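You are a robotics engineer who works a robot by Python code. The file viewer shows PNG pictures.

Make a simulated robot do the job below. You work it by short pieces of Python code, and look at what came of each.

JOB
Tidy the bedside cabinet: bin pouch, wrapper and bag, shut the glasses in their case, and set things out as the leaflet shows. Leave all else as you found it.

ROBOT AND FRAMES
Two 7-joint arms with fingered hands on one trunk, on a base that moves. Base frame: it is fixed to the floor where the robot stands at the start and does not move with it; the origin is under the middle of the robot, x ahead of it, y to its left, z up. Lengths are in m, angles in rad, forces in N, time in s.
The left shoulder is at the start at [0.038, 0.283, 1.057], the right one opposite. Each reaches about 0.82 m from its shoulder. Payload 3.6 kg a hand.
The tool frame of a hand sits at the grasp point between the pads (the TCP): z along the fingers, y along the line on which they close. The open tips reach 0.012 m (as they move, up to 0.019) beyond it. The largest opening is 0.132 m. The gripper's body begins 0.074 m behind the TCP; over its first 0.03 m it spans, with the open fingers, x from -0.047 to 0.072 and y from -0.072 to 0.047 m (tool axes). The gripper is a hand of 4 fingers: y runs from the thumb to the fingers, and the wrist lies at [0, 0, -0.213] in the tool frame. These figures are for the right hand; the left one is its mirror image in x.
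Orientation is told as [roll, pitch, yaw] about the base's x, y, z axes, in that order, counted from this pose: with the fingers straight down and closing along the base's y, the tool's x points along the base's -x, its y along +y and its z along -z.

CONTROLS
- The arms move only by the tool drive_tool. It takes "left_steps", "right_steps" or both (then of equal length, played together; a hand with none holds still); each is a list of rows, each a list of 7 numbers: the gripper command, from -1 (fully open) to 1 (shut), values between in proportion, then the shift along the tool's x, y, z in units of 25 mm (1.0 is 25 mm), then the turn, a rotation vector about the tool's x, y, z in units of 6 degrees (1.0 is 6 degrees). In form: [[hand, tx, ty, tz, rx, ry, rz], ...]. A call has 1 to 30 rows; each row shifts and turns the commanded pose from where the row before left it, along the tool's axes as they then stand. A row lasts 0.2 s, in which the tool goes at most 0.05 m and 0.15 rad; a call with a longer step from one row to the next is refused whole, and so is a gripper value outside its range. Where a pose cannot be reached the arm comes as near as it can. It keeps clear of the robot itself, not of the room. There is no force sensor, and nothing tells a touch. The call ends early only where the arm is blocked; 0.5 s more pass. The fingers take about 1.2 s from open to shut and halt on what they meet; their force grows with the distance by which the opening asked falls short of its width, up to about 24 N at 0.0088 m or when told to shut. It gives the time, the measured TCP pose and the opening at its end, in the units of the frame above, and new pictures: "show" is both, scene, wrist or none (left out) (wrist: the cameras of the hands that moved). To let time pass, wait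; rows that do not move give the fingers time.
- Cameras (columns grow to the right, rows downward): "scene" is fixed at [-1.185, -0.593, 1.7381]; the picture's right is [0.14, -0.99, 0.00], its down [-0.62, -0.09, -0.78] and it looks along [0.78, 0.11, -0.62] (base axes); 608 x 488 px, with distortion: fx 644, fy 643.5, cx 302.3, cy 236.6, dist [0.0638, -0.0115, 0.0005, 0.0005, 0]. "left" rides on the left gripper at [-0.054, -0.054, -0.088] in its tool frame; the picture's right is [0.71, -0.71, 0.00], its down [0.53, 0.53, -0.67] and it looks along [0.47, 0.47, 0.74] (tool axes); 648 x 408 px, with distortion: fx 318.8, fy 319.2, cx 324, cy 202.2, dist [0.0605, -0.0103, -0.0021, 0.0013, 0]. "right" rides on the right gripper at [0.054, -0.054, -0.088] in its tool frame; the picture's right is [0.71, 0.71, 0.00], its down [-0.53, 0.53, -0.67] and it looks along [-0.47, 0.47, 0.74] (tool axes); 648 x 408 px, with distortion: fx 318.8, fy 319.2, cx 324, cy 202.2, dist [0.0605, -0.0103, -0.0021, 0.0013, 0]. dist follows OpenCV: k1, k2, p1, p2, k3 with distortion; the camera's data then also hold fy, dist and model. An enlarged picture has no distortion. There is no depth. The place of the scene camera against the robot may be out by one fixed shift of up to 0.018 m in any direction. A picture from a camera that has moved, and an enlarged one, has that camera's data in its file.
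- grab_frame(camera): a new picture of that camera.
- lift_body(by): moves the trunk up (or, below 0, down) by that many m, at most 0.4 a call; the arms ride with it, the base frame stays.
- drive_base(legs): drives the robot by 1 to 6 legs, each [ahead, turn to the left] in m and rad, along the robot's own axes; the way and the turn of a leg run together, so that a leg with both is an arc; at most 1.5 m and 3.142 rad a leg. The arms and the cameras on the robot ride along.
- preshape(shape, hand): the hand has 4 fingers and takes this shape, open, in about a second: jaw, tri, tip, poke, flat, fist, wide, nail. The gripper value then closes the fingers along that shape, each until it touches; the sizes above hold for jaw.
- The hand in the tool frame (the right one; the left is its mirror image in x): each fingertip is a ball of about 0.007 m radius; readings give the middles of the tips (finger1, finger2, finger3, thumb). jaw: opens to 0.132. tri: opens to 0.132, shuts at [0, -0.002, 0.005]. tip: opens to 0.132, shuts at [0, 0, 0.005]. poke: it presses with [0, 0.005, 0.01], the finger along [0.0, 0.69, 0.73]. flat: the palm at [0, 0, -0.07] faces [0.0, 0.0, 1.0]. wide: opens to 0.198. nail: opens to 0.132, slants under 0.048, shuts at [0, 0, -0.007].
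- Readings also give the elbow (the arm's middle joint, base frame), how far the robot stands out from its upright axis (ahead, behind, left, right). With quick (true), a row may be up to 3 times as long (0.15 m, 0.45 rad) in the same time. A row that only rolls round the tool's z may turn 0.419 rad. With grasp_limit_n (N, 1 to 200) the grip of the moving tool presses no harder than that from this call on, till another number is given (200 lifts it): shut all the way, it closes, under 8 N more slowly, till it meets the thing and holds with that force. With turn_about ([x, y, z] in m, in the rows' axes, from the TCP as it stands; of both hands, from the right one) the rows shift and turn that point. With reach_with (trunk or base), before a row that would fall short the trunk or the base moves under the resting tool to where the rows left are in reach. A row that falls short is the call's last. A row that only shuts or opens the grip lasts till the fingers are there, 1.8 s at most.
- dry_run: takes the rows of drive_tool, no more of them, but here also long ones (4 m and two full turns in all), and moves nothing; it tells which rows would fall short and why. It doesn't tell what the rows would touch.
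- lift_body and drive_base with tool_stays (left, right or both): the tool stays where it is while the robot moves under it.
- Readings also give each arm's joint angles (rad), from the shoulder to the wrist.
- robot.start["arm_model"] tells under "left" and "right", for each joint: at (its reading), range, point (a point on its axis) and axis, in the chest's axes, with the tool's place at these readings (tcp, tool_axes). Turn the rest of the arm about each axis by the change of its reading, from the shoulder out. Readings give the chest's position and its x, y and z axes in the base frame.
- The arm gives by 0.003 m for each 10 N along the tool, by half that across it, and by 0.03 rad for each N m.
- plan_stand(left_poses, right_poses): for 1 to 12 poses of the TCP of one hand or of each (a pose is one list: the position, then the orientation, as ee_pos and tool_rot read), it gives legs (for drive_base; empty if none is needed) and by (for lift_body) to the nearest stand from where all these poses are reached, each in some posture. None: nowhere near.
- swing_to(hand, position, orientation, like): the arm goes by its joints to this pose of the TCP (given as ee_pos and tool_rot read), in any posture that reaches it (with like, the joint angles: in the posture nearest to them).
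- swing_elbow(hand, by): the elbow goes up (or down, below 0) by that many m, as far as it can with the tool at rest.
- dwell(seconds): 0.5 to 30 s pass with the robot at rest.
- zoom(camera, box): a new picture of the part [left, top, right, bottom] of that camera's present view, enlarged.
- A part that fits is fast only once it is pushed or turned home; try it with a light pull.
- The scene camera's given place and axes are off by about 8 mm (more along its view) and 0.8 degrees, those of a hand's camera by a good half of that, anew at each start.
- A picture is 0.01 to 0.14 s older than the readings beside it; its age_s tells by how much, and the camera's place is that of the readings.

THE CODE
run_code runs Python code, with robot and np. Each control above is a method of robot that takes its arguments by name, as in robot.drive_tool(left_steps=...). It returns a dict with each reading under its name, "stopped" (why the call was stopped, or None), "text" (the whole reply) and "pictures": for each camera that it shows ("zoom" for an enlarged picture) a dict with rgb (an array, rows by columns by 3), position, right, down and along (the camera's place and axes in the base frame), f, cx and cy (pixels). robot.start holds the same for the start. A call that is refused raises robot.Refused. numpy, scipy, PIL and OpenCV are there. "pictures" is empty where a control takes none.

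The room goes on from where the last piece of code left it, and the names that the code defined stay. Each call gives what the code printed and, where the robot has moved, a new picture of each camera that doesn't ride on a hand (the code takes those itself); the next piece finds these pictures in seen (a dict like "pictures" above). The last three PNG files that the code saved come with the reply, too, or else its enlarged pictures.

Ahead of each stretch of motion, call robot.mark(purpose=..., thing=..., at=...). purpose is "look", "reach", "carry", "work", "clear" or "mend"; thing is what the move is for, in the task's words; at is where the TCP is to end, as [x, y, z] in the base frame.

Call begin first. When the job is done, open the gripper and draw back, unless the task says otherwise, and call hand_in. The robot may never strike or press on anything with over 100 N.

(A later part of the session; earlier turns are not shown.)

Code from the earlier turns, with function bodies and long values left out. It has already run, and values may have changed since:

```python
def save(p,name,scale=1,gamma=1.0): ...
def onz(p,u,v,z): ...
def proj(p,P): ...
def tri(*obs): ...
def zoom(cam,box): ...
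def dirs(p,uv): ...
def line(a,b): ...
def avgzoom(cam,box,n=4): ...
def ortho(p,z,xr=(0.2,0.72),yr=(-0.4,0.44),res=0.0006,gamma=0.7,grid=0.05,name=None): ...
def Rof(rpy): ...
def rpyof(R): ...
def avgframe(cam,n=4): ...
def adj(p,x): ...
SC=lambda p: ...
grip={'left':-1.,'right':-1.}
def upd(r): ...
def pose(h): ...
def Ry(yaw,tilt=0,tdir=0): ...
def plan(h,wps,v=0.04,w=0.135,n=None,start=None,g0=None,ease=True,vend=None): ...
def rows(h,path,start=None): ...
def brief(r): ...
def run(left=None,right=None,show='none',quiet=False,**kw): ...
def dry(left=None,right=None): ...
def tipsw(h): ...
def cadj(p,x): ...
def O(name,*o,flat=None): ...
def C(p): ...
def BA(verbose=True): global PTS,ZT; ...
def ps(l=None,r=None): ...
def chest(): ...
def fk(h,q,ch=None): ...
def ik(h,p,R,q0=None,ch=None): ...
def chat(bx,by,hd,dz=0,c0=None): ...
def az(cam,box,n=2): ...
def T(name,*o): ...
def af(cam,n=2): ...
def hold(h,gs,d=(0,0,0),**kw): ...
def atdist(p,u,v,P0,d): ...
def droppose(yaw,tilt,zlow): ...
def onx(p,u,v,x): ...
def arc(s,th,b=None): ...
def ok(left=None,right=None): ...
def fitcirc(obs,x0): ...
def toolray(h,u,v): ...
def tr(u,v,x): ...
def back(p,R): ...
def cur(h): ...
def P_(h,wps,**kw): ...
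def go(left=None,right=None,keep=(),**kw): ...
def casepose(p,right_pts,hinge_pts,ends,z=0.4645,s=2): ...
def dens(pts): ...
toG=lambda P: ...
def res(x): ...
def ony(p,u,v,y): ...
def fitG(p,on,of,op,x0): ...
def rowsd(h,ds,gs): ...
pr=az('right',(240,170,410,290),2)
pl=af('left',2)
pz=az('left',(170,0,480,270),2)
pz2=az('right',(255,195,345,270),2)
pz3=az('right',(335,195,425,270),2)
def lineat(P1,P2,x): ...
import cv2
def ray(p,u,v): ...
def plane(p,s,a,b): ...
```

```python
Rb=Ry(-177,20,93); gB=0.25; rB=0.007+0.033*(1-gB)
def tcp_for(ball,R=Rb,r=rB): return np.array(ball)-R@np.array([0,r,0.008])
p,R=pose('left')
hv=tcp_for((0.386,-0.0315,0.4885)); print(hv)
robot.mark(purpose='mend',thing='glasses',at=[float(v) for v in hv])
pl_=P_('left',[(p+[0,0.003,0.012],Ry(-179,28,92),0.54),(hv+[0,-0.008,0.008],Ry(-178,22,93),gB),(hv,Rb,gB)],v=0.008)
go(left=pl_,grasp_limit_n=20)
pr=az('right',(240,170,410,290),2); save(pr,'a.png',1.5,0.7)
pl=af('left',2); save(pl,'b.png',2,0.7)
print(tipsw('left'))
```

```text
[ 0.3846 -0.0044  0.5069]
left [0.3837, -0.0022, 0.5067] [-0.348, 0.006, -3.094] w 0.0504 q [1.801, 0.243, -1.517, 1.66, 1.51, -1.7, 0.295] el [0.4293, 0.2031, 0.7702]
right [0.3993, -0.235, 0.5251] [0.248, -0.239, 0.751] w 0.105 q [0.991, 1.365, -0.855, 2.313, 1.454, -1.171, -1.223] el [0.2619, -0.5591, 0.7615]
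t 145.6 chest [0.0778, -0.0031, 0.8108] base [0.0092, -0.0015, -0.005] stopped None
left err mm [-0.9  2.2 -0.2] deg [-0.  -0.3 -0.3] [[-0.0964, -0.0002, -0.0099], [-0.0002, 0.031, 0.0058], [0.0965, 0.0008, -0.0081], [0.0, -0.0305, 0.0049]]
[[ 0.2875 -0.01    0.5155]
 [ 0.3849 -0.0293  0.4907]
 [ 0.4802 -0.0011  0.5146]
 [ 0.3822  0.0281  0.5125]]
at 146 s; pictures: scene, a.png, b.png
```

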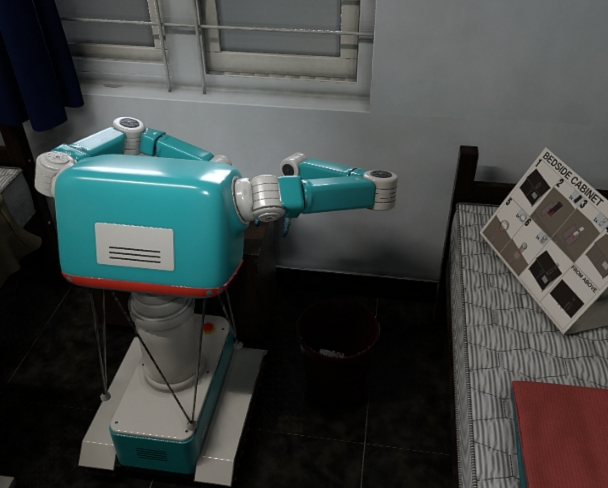

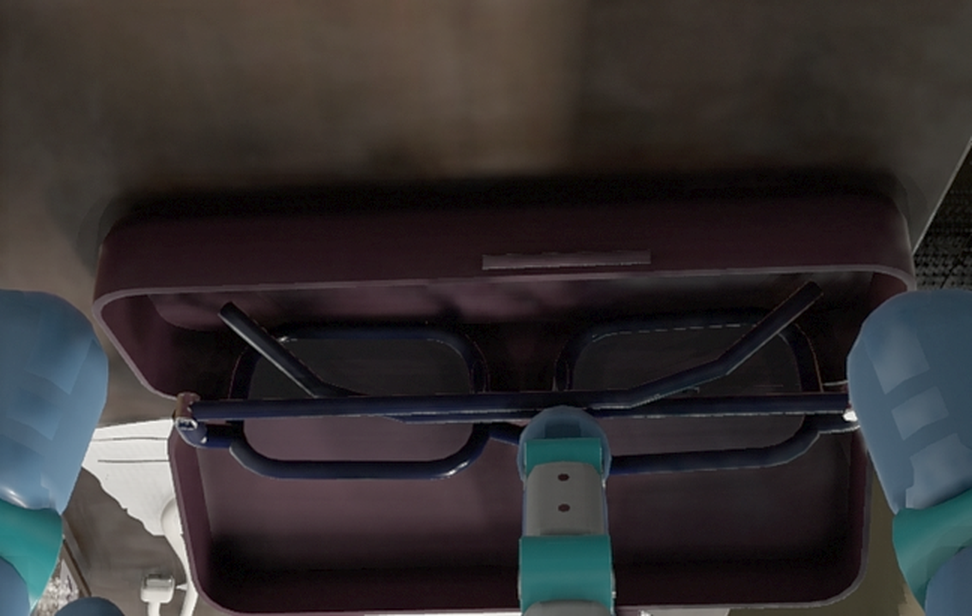

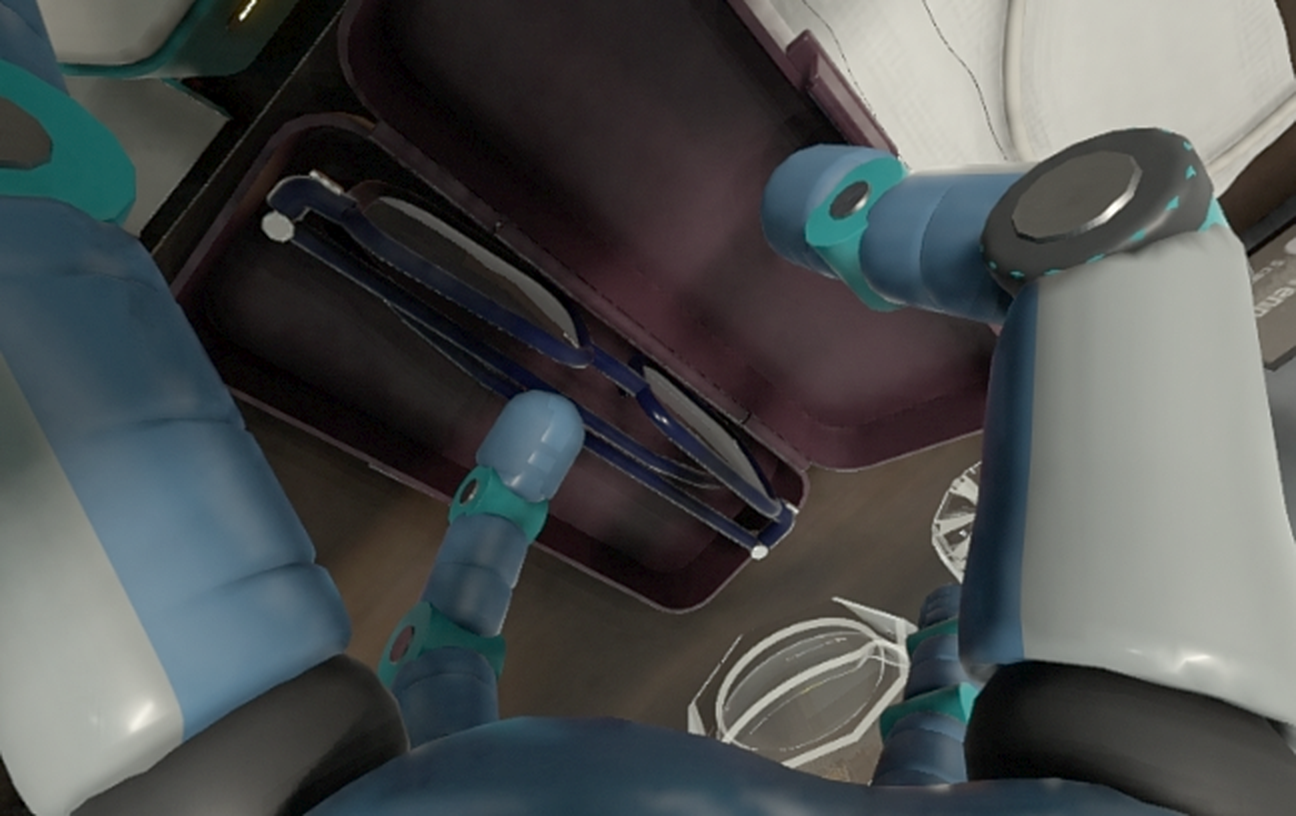

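```python
T('ball',(pr,1.5,563,449),(pl,2,543,432))
T('near hinge',(pr,1.5,852,412),(pl,2,279,226)); T('far hinge',(pr,1.5,186,420),(pl,2,759,551))
print('outer',lineat(plane(pr,1.5,(220,411),(560,400)),plane(pl,2,(600,447),(740,540)),0.385))
p,R=pose('left'); b=p+R@np.array([0,0.031,0.008]); print(b)
import cv2
for pic,s,nm in ((pr,1.5,'a.png'),(pl,2,'b.png')):
    im=cv2.resize(((pic['rgb']/255.)**0.7*255).astype(np.uint8),None,fx=s,fy=s,interpolation=cv2.INTER_CUBIC)
    c=C(pic); uv=np.array(proj(c,b)).ravel()[:2]*s
    rad=0.009/((b-np.array(c['position']))@np.array(c['along']))*c['f']*s
    cv2.circle(im,(int(uv[0]),int(uv[1])),int(rad),(255,255,0),1)
    x0,y0=int(uv[0])-150,int(uv[1])-120
    from PIL import Image
    Image.fromarray(im[y0:y0+240,x0:x0+300]).resize((900,720),Image.BICUBIC).save(nm)
```

```text
ball [ 0.3848 -0.0287  0.4835] [0.0007, 0.0007]
near hinge [ 0.3276 -0.0287  0.4759] [0.0, 0.0]
far hinge [ 0.4592 -0.0231  0.4755] [0.0008, 0.0008]
outer [ 0.385  -0.0282  0.473 ]
[ 0.3851 -0.0286  0.4886]
at 146 s; pictures: a.png, b.png
```

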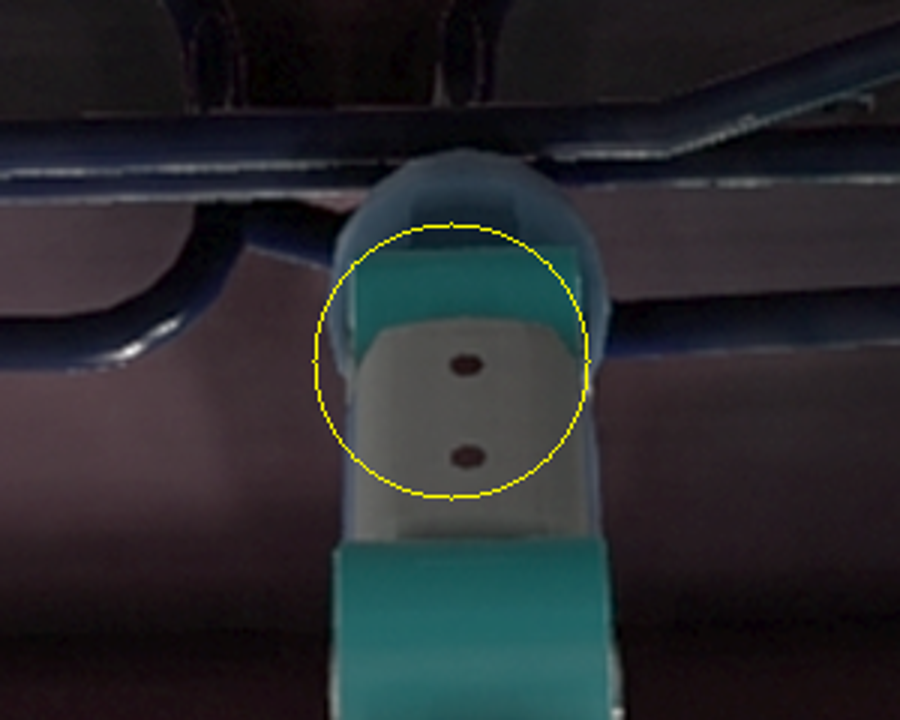

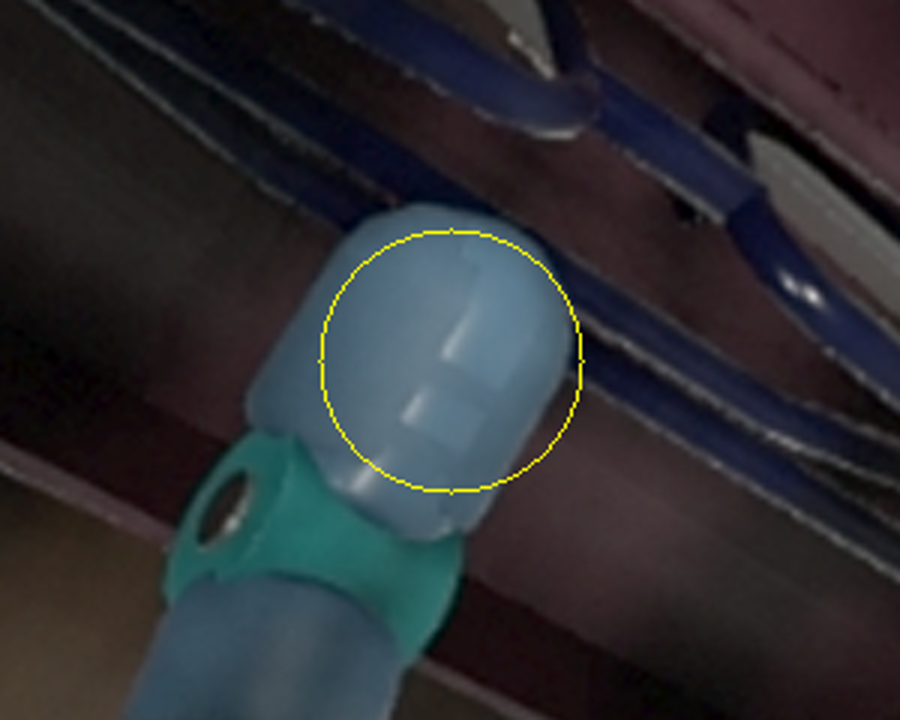

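```python
p,R=pose('left'); P0=p.copy()
robot.mark(purpose='work',thing='glasses',at=[float(p[0]),float(p[1]-0.018),float(p[2]-0.015)])
def dmove(h,ds,g,**kw):
    rows=rowsd(h,ds,[g]*len(ds))
    r=robot.drive_tool(**{h+'_steps':rows},show='none',**kw); upd(r); grip[h]=g
    t=[l for l in r['text'].split('\n') if 'reach' in l or 'short' in l or 'block' in l]
    print(h,r[h+'_ee_pos'],r[h+'_fingertips'],r['stopped'],t); return r
r=dmove('left',[(0,-0.0015,-0.001),(0,-0.001,-0.0013),(0,-0.002,-0.0007),(0,-0.002,-0.001)],gB)
pr=az('right',(240,170,410,290),2); save(pr,'a.png',1.5,0.7)
pl=af('left',2); save(pl,'b.png',2,0.7)
print(pose('left')[0]-P0)
```

```text
left [0.3842, -0.0099, 0.5018] [[-0.0964, -0.0002, -0.0099], [-0.0002, 0.031, 0.0058], [0.0965, 0.0008, -0.0081], [0.0, -0.0305, 0.0049]] None []
[ 0.0005 -0.0077 -0.0049]
at 147 s; pictures: scene, a.png, b.png
```

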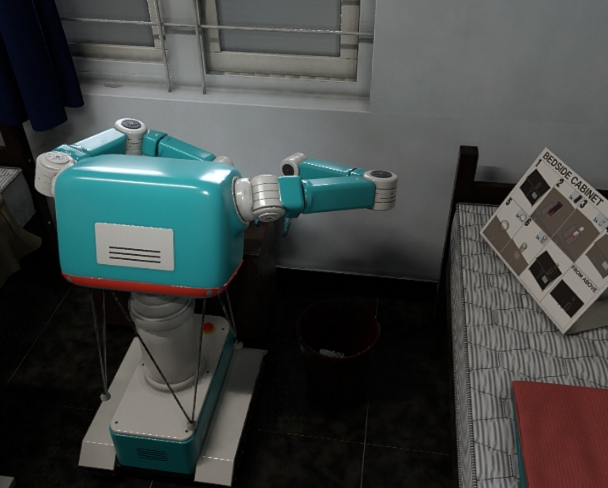

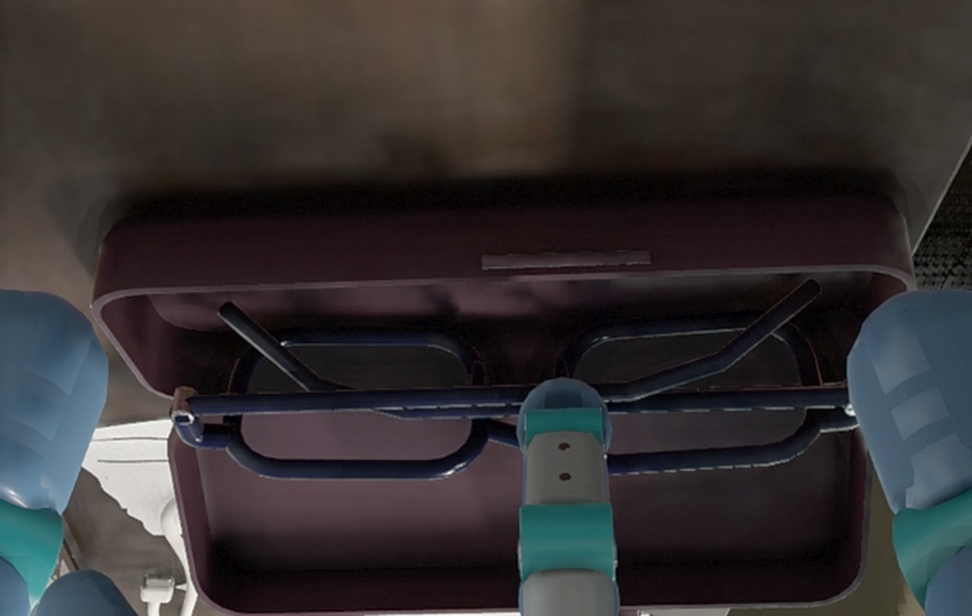

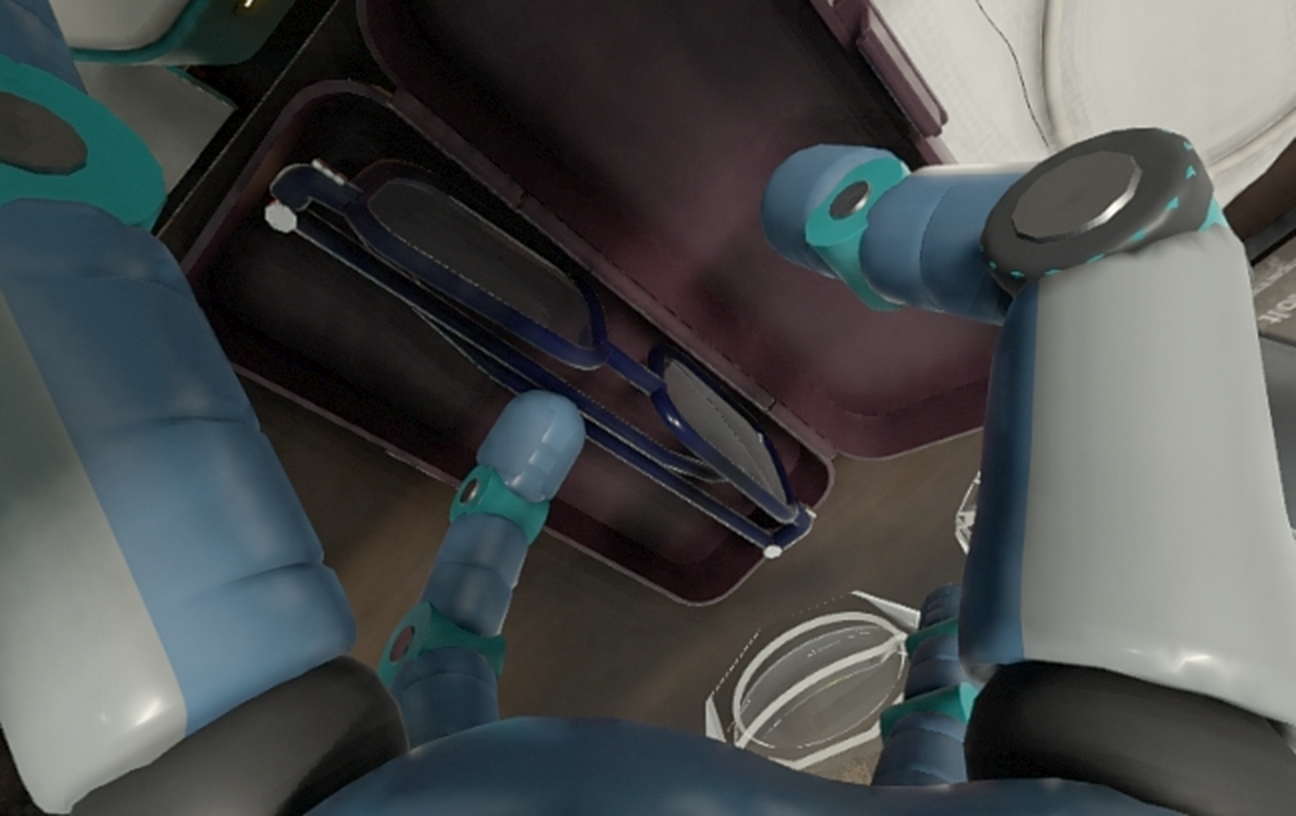

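```python
T('ball',(pr,1.5,565,421),(pl,2,543,432))
T('near hinge',(pr,1.5,852,407),(pl,2,281,217)); T('far hinge',(pr,1.5,183,415),(pl,2,772,551))
print('outer',lineat(plane(pr,1.5,(220,404),(510,396)),plane(pl,2,(600,440),(750,540)),0.385))
print('top',lineat(plane(pr,1.5,(620,465),(760,458)),plane(pl,2,(400,258),(550,345)),0.365))
print(onz(C(pr),226/1.5,309/1.5,0.4499),onz(C(pr),811/1.5,286/1.5,0.4499))
```

```text
ball [ 0.3845 -0.0364  0.4804] [0.0007, 0.0007]
near hinge [ 0.3281 -0.0337  0.4767] [0.0005, 0.0005]
far hinge [ 0.4586 -0.0278  0.4757] [0.0003, 0.0003]
outer [ 0.385  -0.0333  0.4737]
top [ 0.365  -0.0218  0.4838]
[ 0.4528 -0.0205  0.4499] [ 0.3333 -0.0306  0.4499]
at 147 s; pictures: none, as the robot has not moved
```

```python
r=dmove('left',[(0,-0.002,-0.0014),(0,-0.002,-0.0018),(0,-0.0018,-0.002),(0,-0.0016,-0.002),(0,-0.0016,-0.002)],gB)
pr=az('right',(240,170,410,290),2); save(pr,'a.png',1.5,0.7)
pl=af('left',2); save(pl,'b.png',2,0.7)
print(pose('left')[0]-P0)
```

```text
left [0.3835, -0.0195, 0.4937] [[-0.0964, -0.0002, -0.0099], [0.0002, 0.0318, 0.0052], [0.0965, 0.0008, -0.0081], [0.0, -0.0305, 0.0049]] None []
[-0.0002 -0.0173 -0.013 ]
at 148 s; pictures: scene, a.png, b.png
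```

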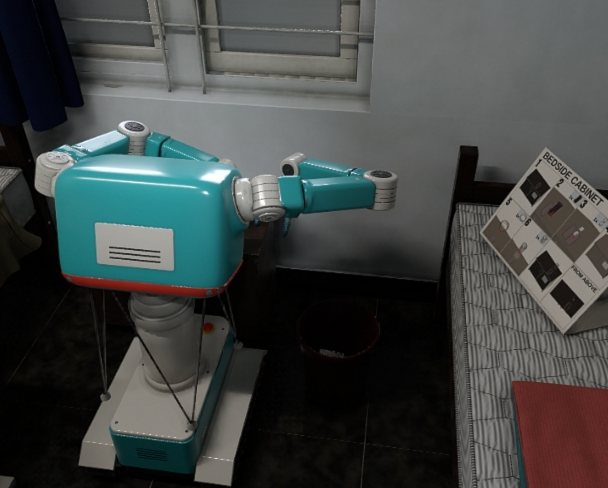

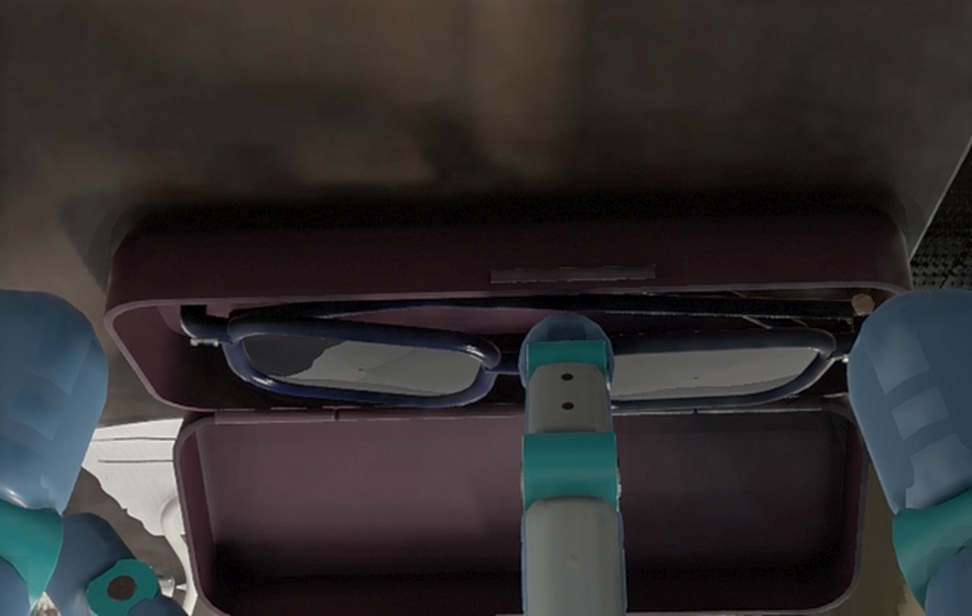

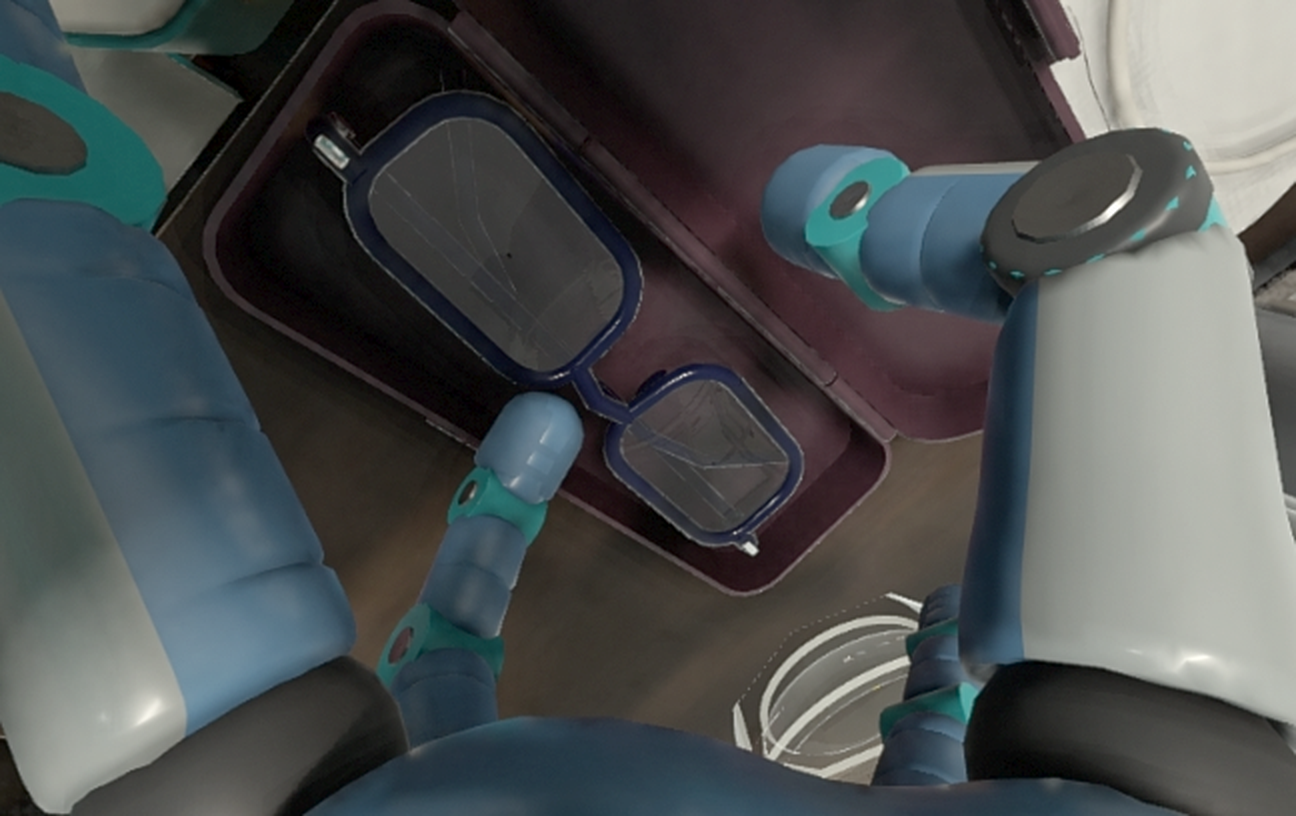

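```python
p,R=pose('left')
robot.mark(purpose='clear',thing='glasses',at=[float(p[0]),float(p[1]-0.011),float(p[2]+0.025)])
r=dmove('left',[(0,-0.003,0.0015),(0,-0.004,0.0025),(0,-0.003,0.004),(0,-0.001,0.007),(0,0.001,0.010)],gB)
pr=az('right',(240,170,410,290),2); save(pr,'a.png',1.5,0.7)
pl=af('left',2); save(pl,'b.png',2,0.7)
ortho(C(pl),0.4645,xr=(0.30,0.50),yr=(-0.10,0.08),res=0.00025,grid=0.02,name='c.png')
print(pose('left')[0])
```

```text
left [0.3838, -0.0277, 0.5194] [[-0.0964, -0.0002, -0.0099], [-0.0004, 0.0311, 0.0053], [0.0965, 0.0008, -0.0081], [0.0, -0.0305, 0.0049]] None []
[ 0.3838 -0.0277  0.5194]
at 150 s; pictures: scene, a.png, b.png, c.png
```

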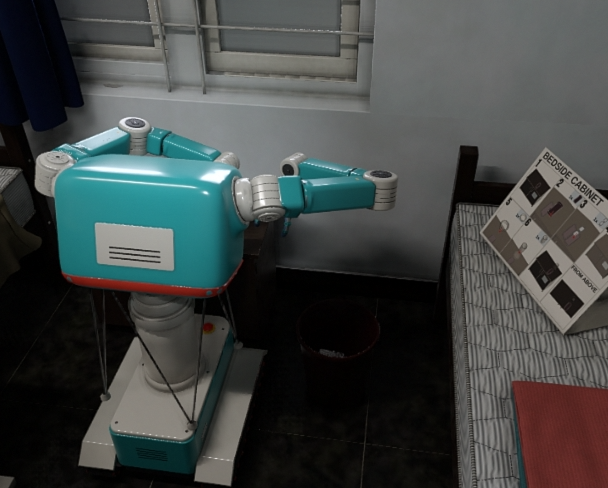

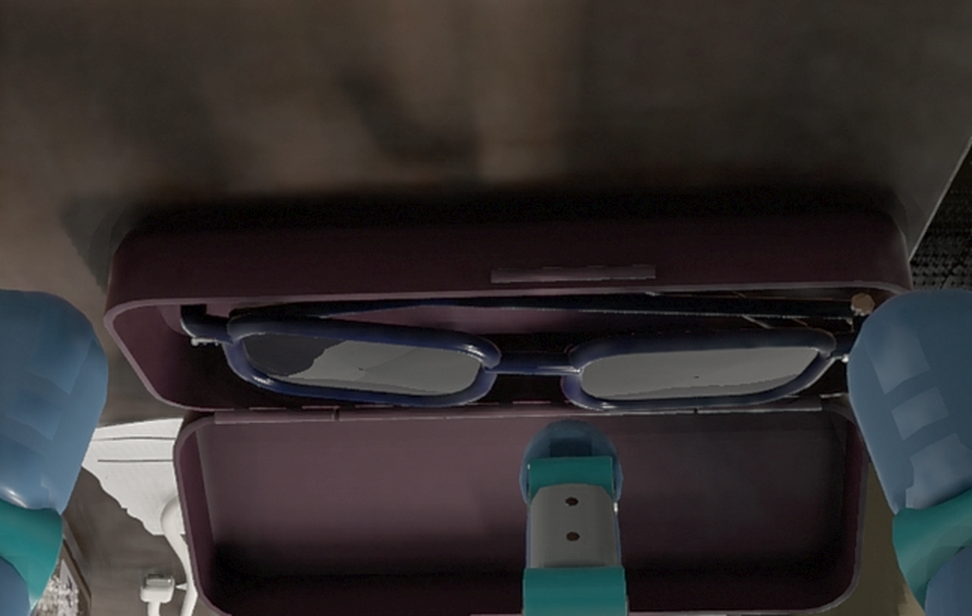

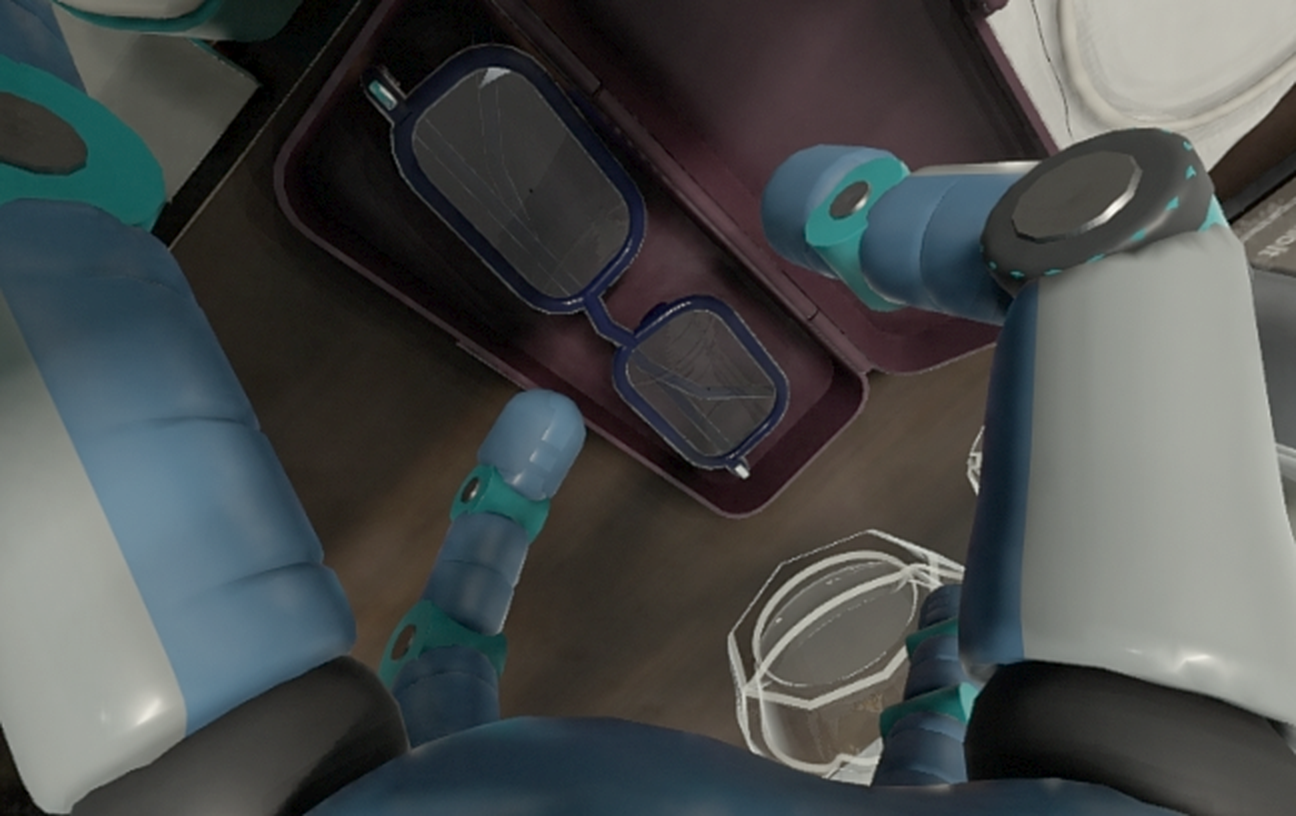

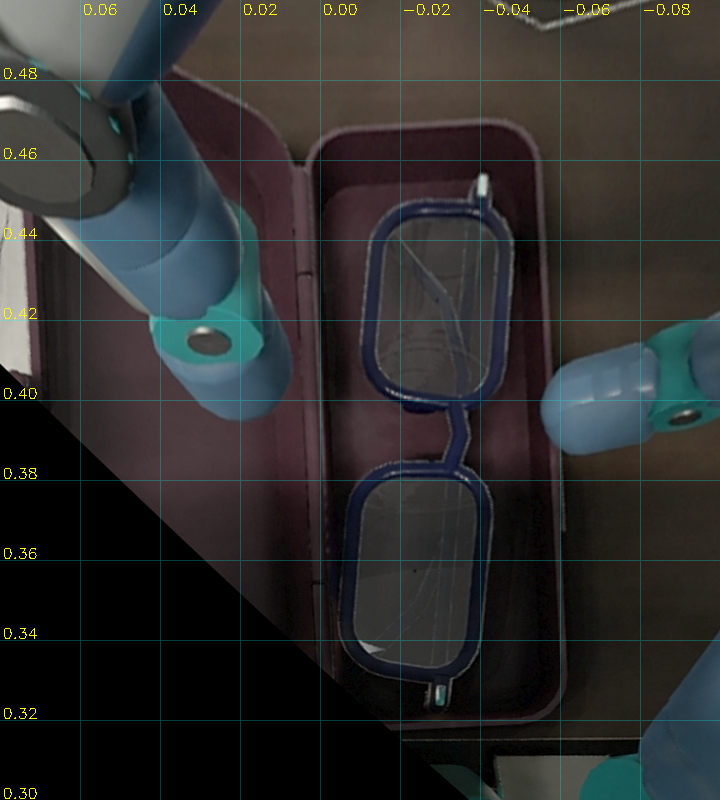

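```python
Hh=np.array([0.394,0.0035,0.4650]); hd=np.radians(2.8)
ey=np.array([-np.sin(hd),np.cos(hd),0]); ez=np.array([0,0,1.])
gL=0.0; rL=0.04
def lidpt(al,s,n):
    a=np.radians(al); return Hh+(s*-np.cos(a)+n*np.sin(a))*ey+(s*np.sin(a)+n*np.cos(a))*ez
def Rl(t): return Ry(-177,abs(t),93 if t>0 else -87)
def th_tcp(ball,t): return np.array(ball)-Rl(t)@np.array([0,-rL,0.008])
p,R=pose('left')
w=[(th_tcp(Hh+0.055*ey+0.068*ez,-5),Rl(-5),gL),(th_tcp(Hh+0.078*ey+0.048*ez,-18),Rl(-18),gL),(th_tcp(Hh+0.077*ey+0.016*ez,-22),Rl(-22),gL),(th_tcp(lidpt(147,0.055,0.029),-22),Rl(-22),gL)]
for a in w: print(a[0].round(4))
robot.mark(purpose='reach',thing='lid of the glasses case',at=[float(v) for v in w[-1][0]])
go(left=P_('left',w,v=0.018))
pr=az('right',(240,170,410,320),2); save(pr,'a.png',1.5,0.7)
pl=af('left',2); save(pl,'b.png',2,0.7)
print(tipsw('left'))
```

```text
[0.3934 0.0193 0.5445]
[0.3921 0.0459 0.533 ]
[0.392  0.0464 0.5034]
[0.3928 0.0313 0.493 ]
left [0.3936, 0.0307, 0.4919] [0.379, -0.004, -3.086] w 0.065 q [1.429, 0.784, -1.351, 2.152, 1.121, -1.126, 0.188] el [0.394, 0.398, 0.7211]
right [0.3993, -0.2351, 0.5251] [0.248, -0.239, 0.751] w 0.105 q [0.988, 1.361, -0.859, 2.309, 1.45, -1.169, -1.225] el [0.259, -0.5546, 0.7637]
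t 151.9 chest [0.0786, -0.0035, 0.811] base [0.0092, -0.0015, -0.005] stopped None
left err mm [ 0.8 -0.6 -1.1] deg [0.3 0.2 0.2] [[-0.0964, -0.0002, -0.0099], [-0.0004, 0.0396, 0.0056], [0.0965, 0.0008, -0.0081], [-0.0001, -0.0399, 0.0052]]
[[ 0.2972  0.0292  0.5014]
 [ 0.3954 -0.0081  0.5014]
 [ 0.4899  0.0383  0.4993]
 [ 0.3915  0.0658  0.4723]]
at 152 s; pictures: scene, a.png, b.png
```

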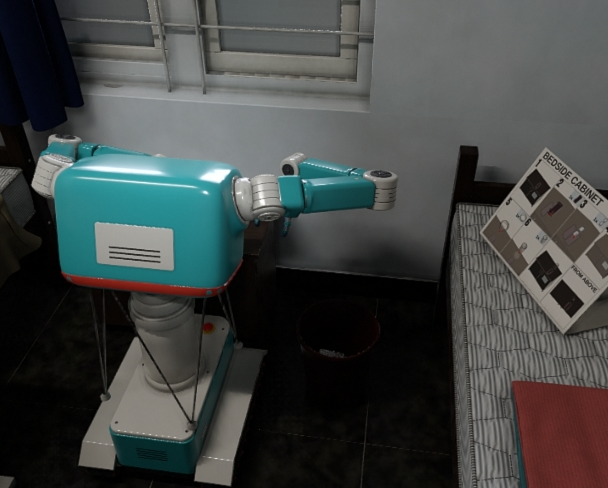

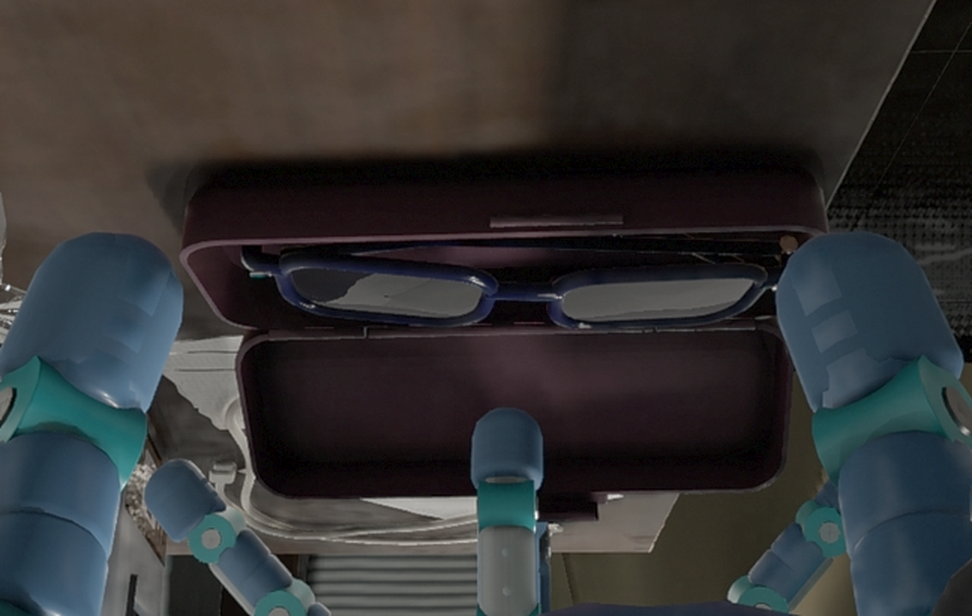

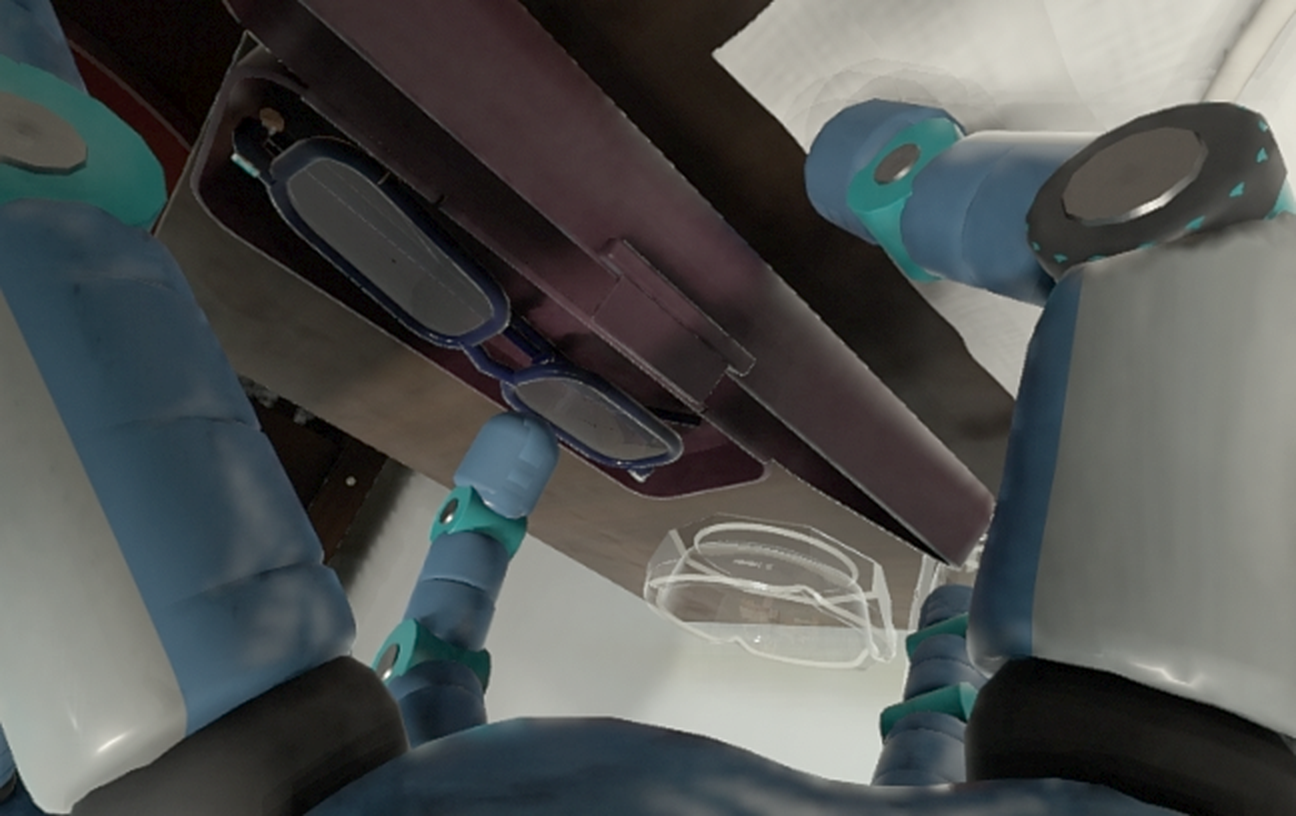

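```python
w=[(th_tcp(lidpt(a,s,0.025),t),Rl(t),gL) for a,s,t in [(138,0.053,-22),(128,0.051,-22),(118,0.049,-21),(108,0.047,-20),(100,0.046,-19)]]
robot.mark(purpose='work',thing='lid of the glasses case',at=[float(v) for v in w[-1][0]])
go(left=P_('left',w,v=0.008))
pr=az('right',(240,170,410,320),2); save(pr,'a.png',1.5,0.7)
pl=af('left',2); save(pl,'b.png',2,0.7)
print(tipsw('left'))
```

```text
left [0.3934, 0.0012, 0.5277] [0.335, -0.001, -3.092] w 0.065 q [1.541, 0.682, -1.311, 2.119, 1.213, -1.237, 0.251] el [0.4148, 0.3608, 0.7431]
right [0.3993, -0.2351, 0.525] [0.248, -0.239, 0.751] w 0.105 q [0.988, 1.361, -0.857, 2.309, 1.45, -1.169, -1.225] el [0.259, -0.5546, 0.7637]
t 153.6 chest [0.0786, -0.0036, 0.811] base [0.0092, -0.0015, -0.005] stopped None
left err mm [-0.9  0.3  1.2] deg [-0.2  0.  -0.2] [[-0.0964, -0.0002, -0.0099], [-0.0004, 0.0396, 0.0056], [0.0965, 0.0008, -0.0081], [-0.0001, -0.0399, 0.0052]]
[[ 0.297  -0.0001  0.5371]
 [ 0.395  -0.038   0.5354]
 [ 0.4897  0.0079  0.5355]
 [ 0.3915  0.0371  0.5097]]
at 154 s; pictures: scene, a.png, b.png
```

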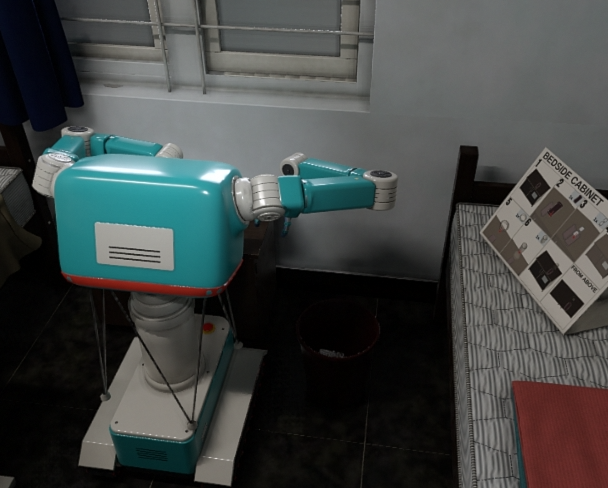

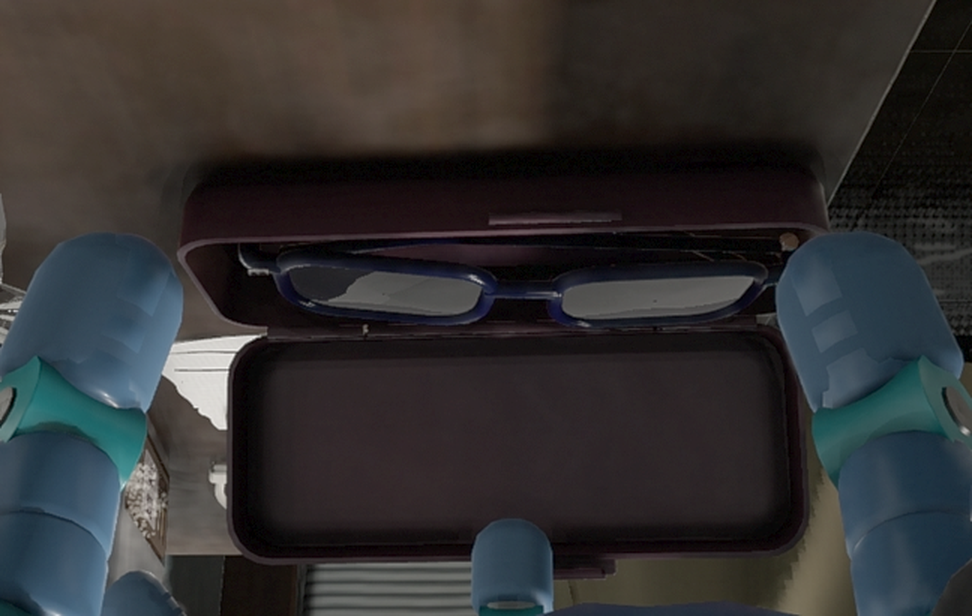

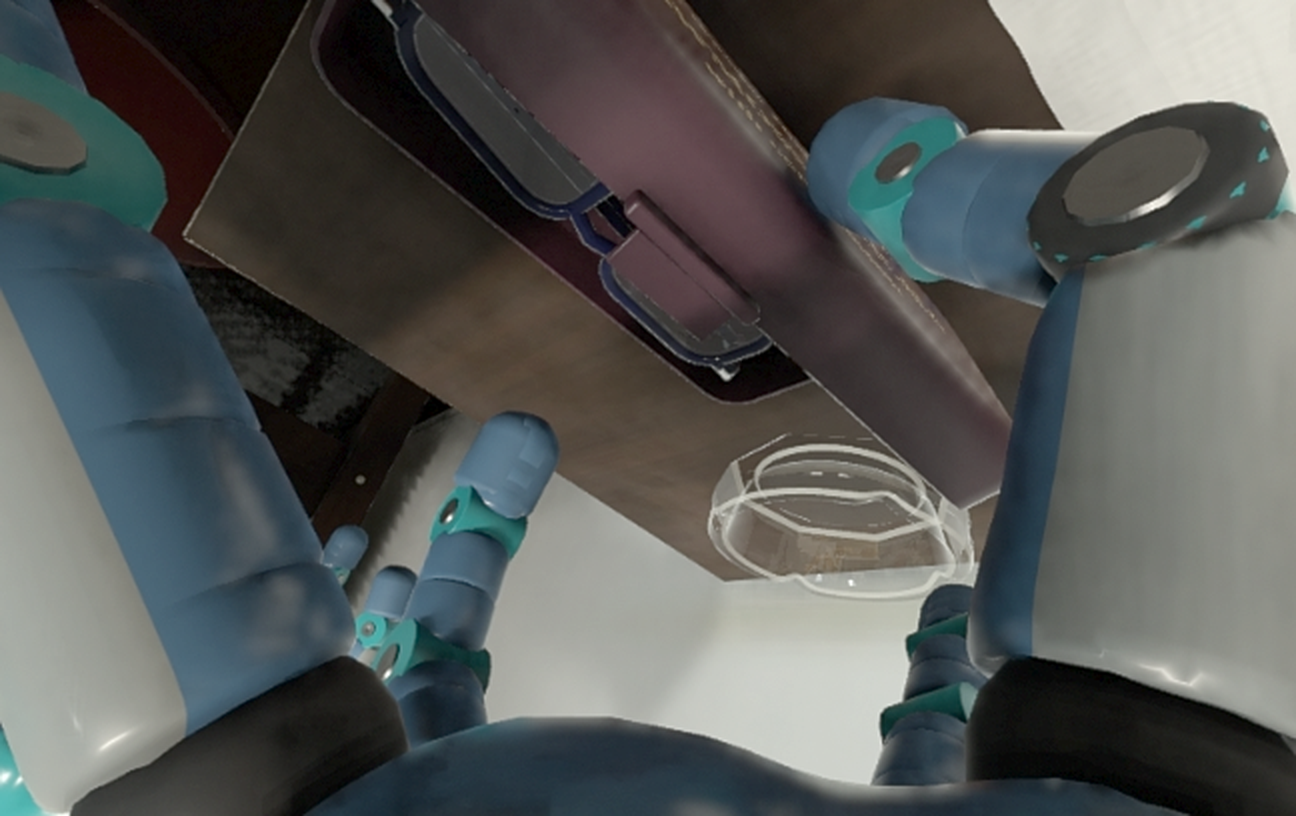

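```python
w=[(th_tcp(lidpt(a,s,0.025),t),Rl(t),gL) for a,s,t in [(88,0.046,-18),(75,0.046,-16),(60,0.046,-14),(45,0.046,-11),(30,0.046,-8),(18,0.046,-6),(12,0.046,-5)]]
robot.mark(purpose='work',thing='lid of the glasses case',at=[float(v) for v in w[-1][0]])
go(left=P_('left',w,v=0.010))
pr=az('right',(240,170,410,290),2); save(pr,'a.png',1.5,0.6)
pl=af('left',2); save(pl,'b.png',2,0.7)
print(tipsw('left'))
```

```text
left [0.4006, -0.0758, 0.5087] [0.084, 0.002, -3.087] w 0.065 q [1.709, 0.298, -1.391, 1.705, 1.325, -1.414, 0.258] el [0.4252, 0.228, 0.7547]
right [0.3993, -0.235, 0.5251] [0.248, -0.239, 0.751] w 0.105 q [0.99, 1.363, -0.855, 2.311, 1.452, -1.171, -1.223] el [0.2562, -0.56, 0.7587]
t 156.1 chest [0.0797, -0.0033, 0.8117] base [0.0092, -0.0015, -0.005] stopped None
left err mm [ 2.6 -0.5 -1.8] deg [ 0.2 -0.1  0.1] [[-0.0964, -0.0002, -0.0099], [-0.0004, 0.0396, 0.0056], [0.0965, 0.0008, -0.0081], [-0.0001, -0.0399, 0.0052]]
[[ 0.3043 -0.08    0.5184]
 [ 0.4024 -0.1157  0.5064]
 [ 0.4969 -0.0707  0.517 ]
 [ 0.3984 -0.0365  0.5002]]
at 156 s; pictures: scene, a.png, b.png
```

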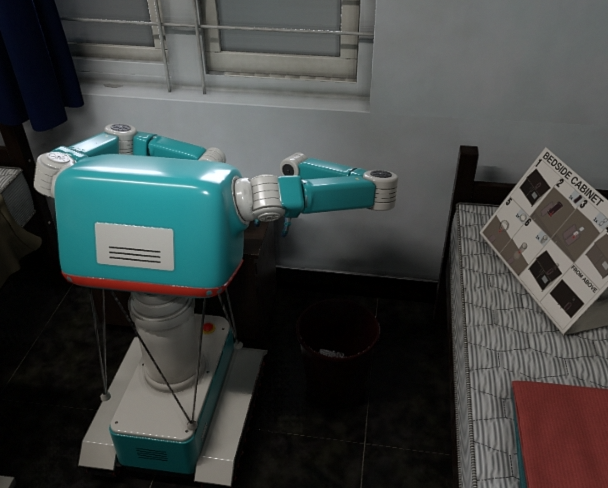

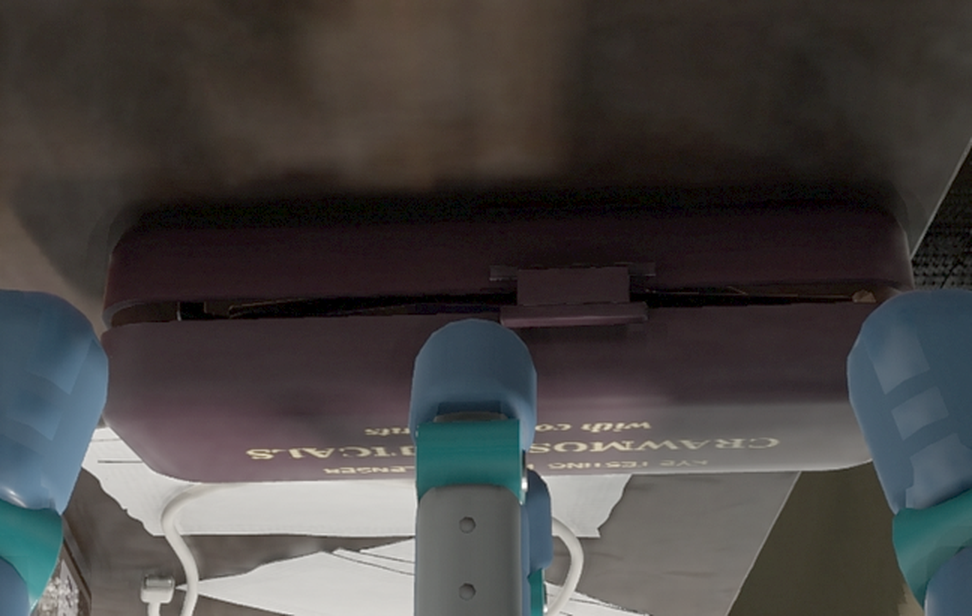

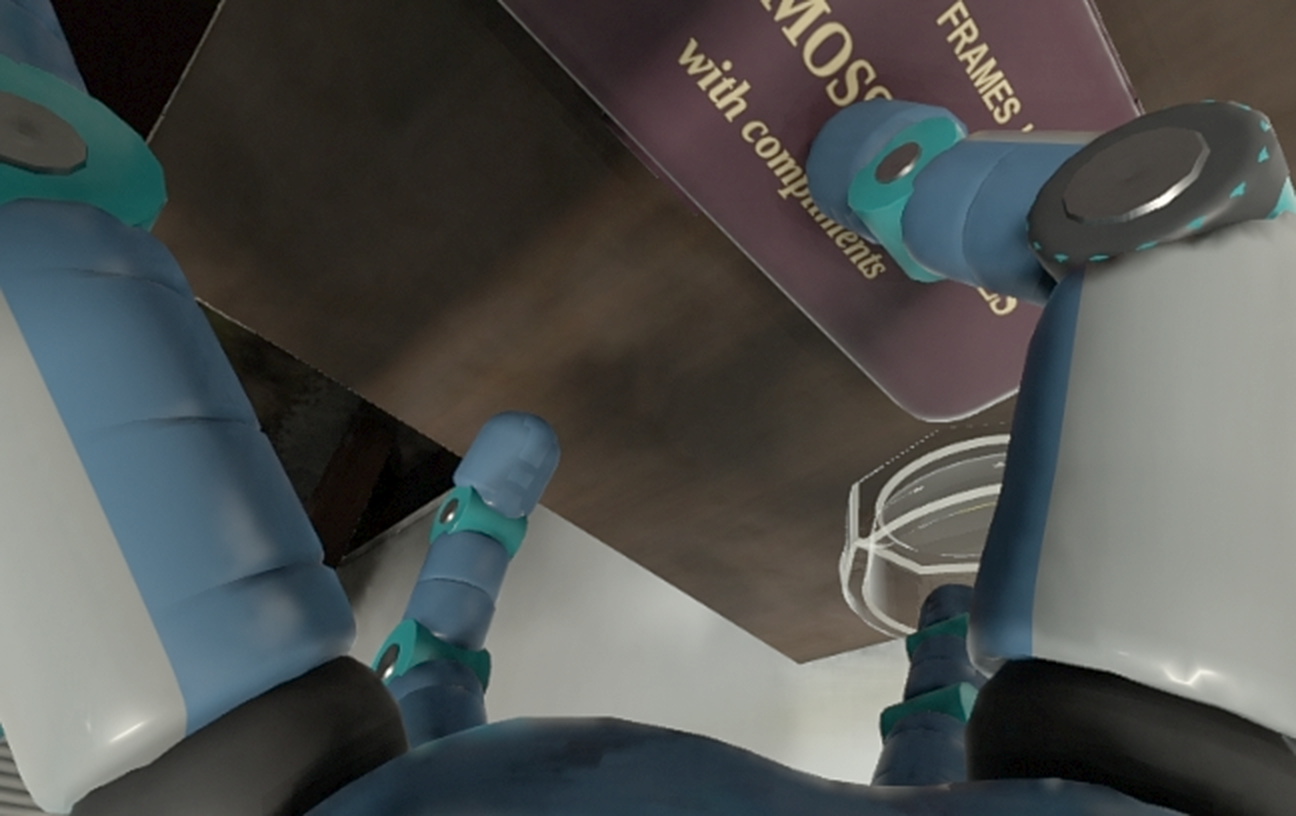

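```python
p,R=pose('left')
robot.mark(purpose='work',thing='lid of the glasses case',at=[float(p[0]-0.004),float(p[1]-0.006),float(p[2]-0.009)])
r=dmove('left',[(-0.004,-0.005,-0.0015),(0,-0.001,-0.002),(0,0,-0.002),(0,0,-0.002),(0,0,-0.0015)],gL,grasp_limit_n=30)
pr=az('right',(280,190,400,260),2); save(pr,'a.png',1.5,0.5)
pl=af('left',2); save(pl,'b.png',2,0.7)
print(tipsw('left'))
```

```text
left [0.3957, -0.0806, 0.5013] [[-0.0964, -0.0002, -0.0099], [-0.0004, 0.0396, 0.0056], [0.0965, 0.0008, -0.0081], [-0.0004, -0.039, 0.0056]] None []
[[ 0.2994 -0.0849  0.5112]
 [ 0.3975 -0.1205  0.499 ]
 [ 0.4921 -0.0755  0.5094]
 [ 0.3932 -0.0423  0.4925]]
at 157 s; pictures: scene, a.png, b.png
```

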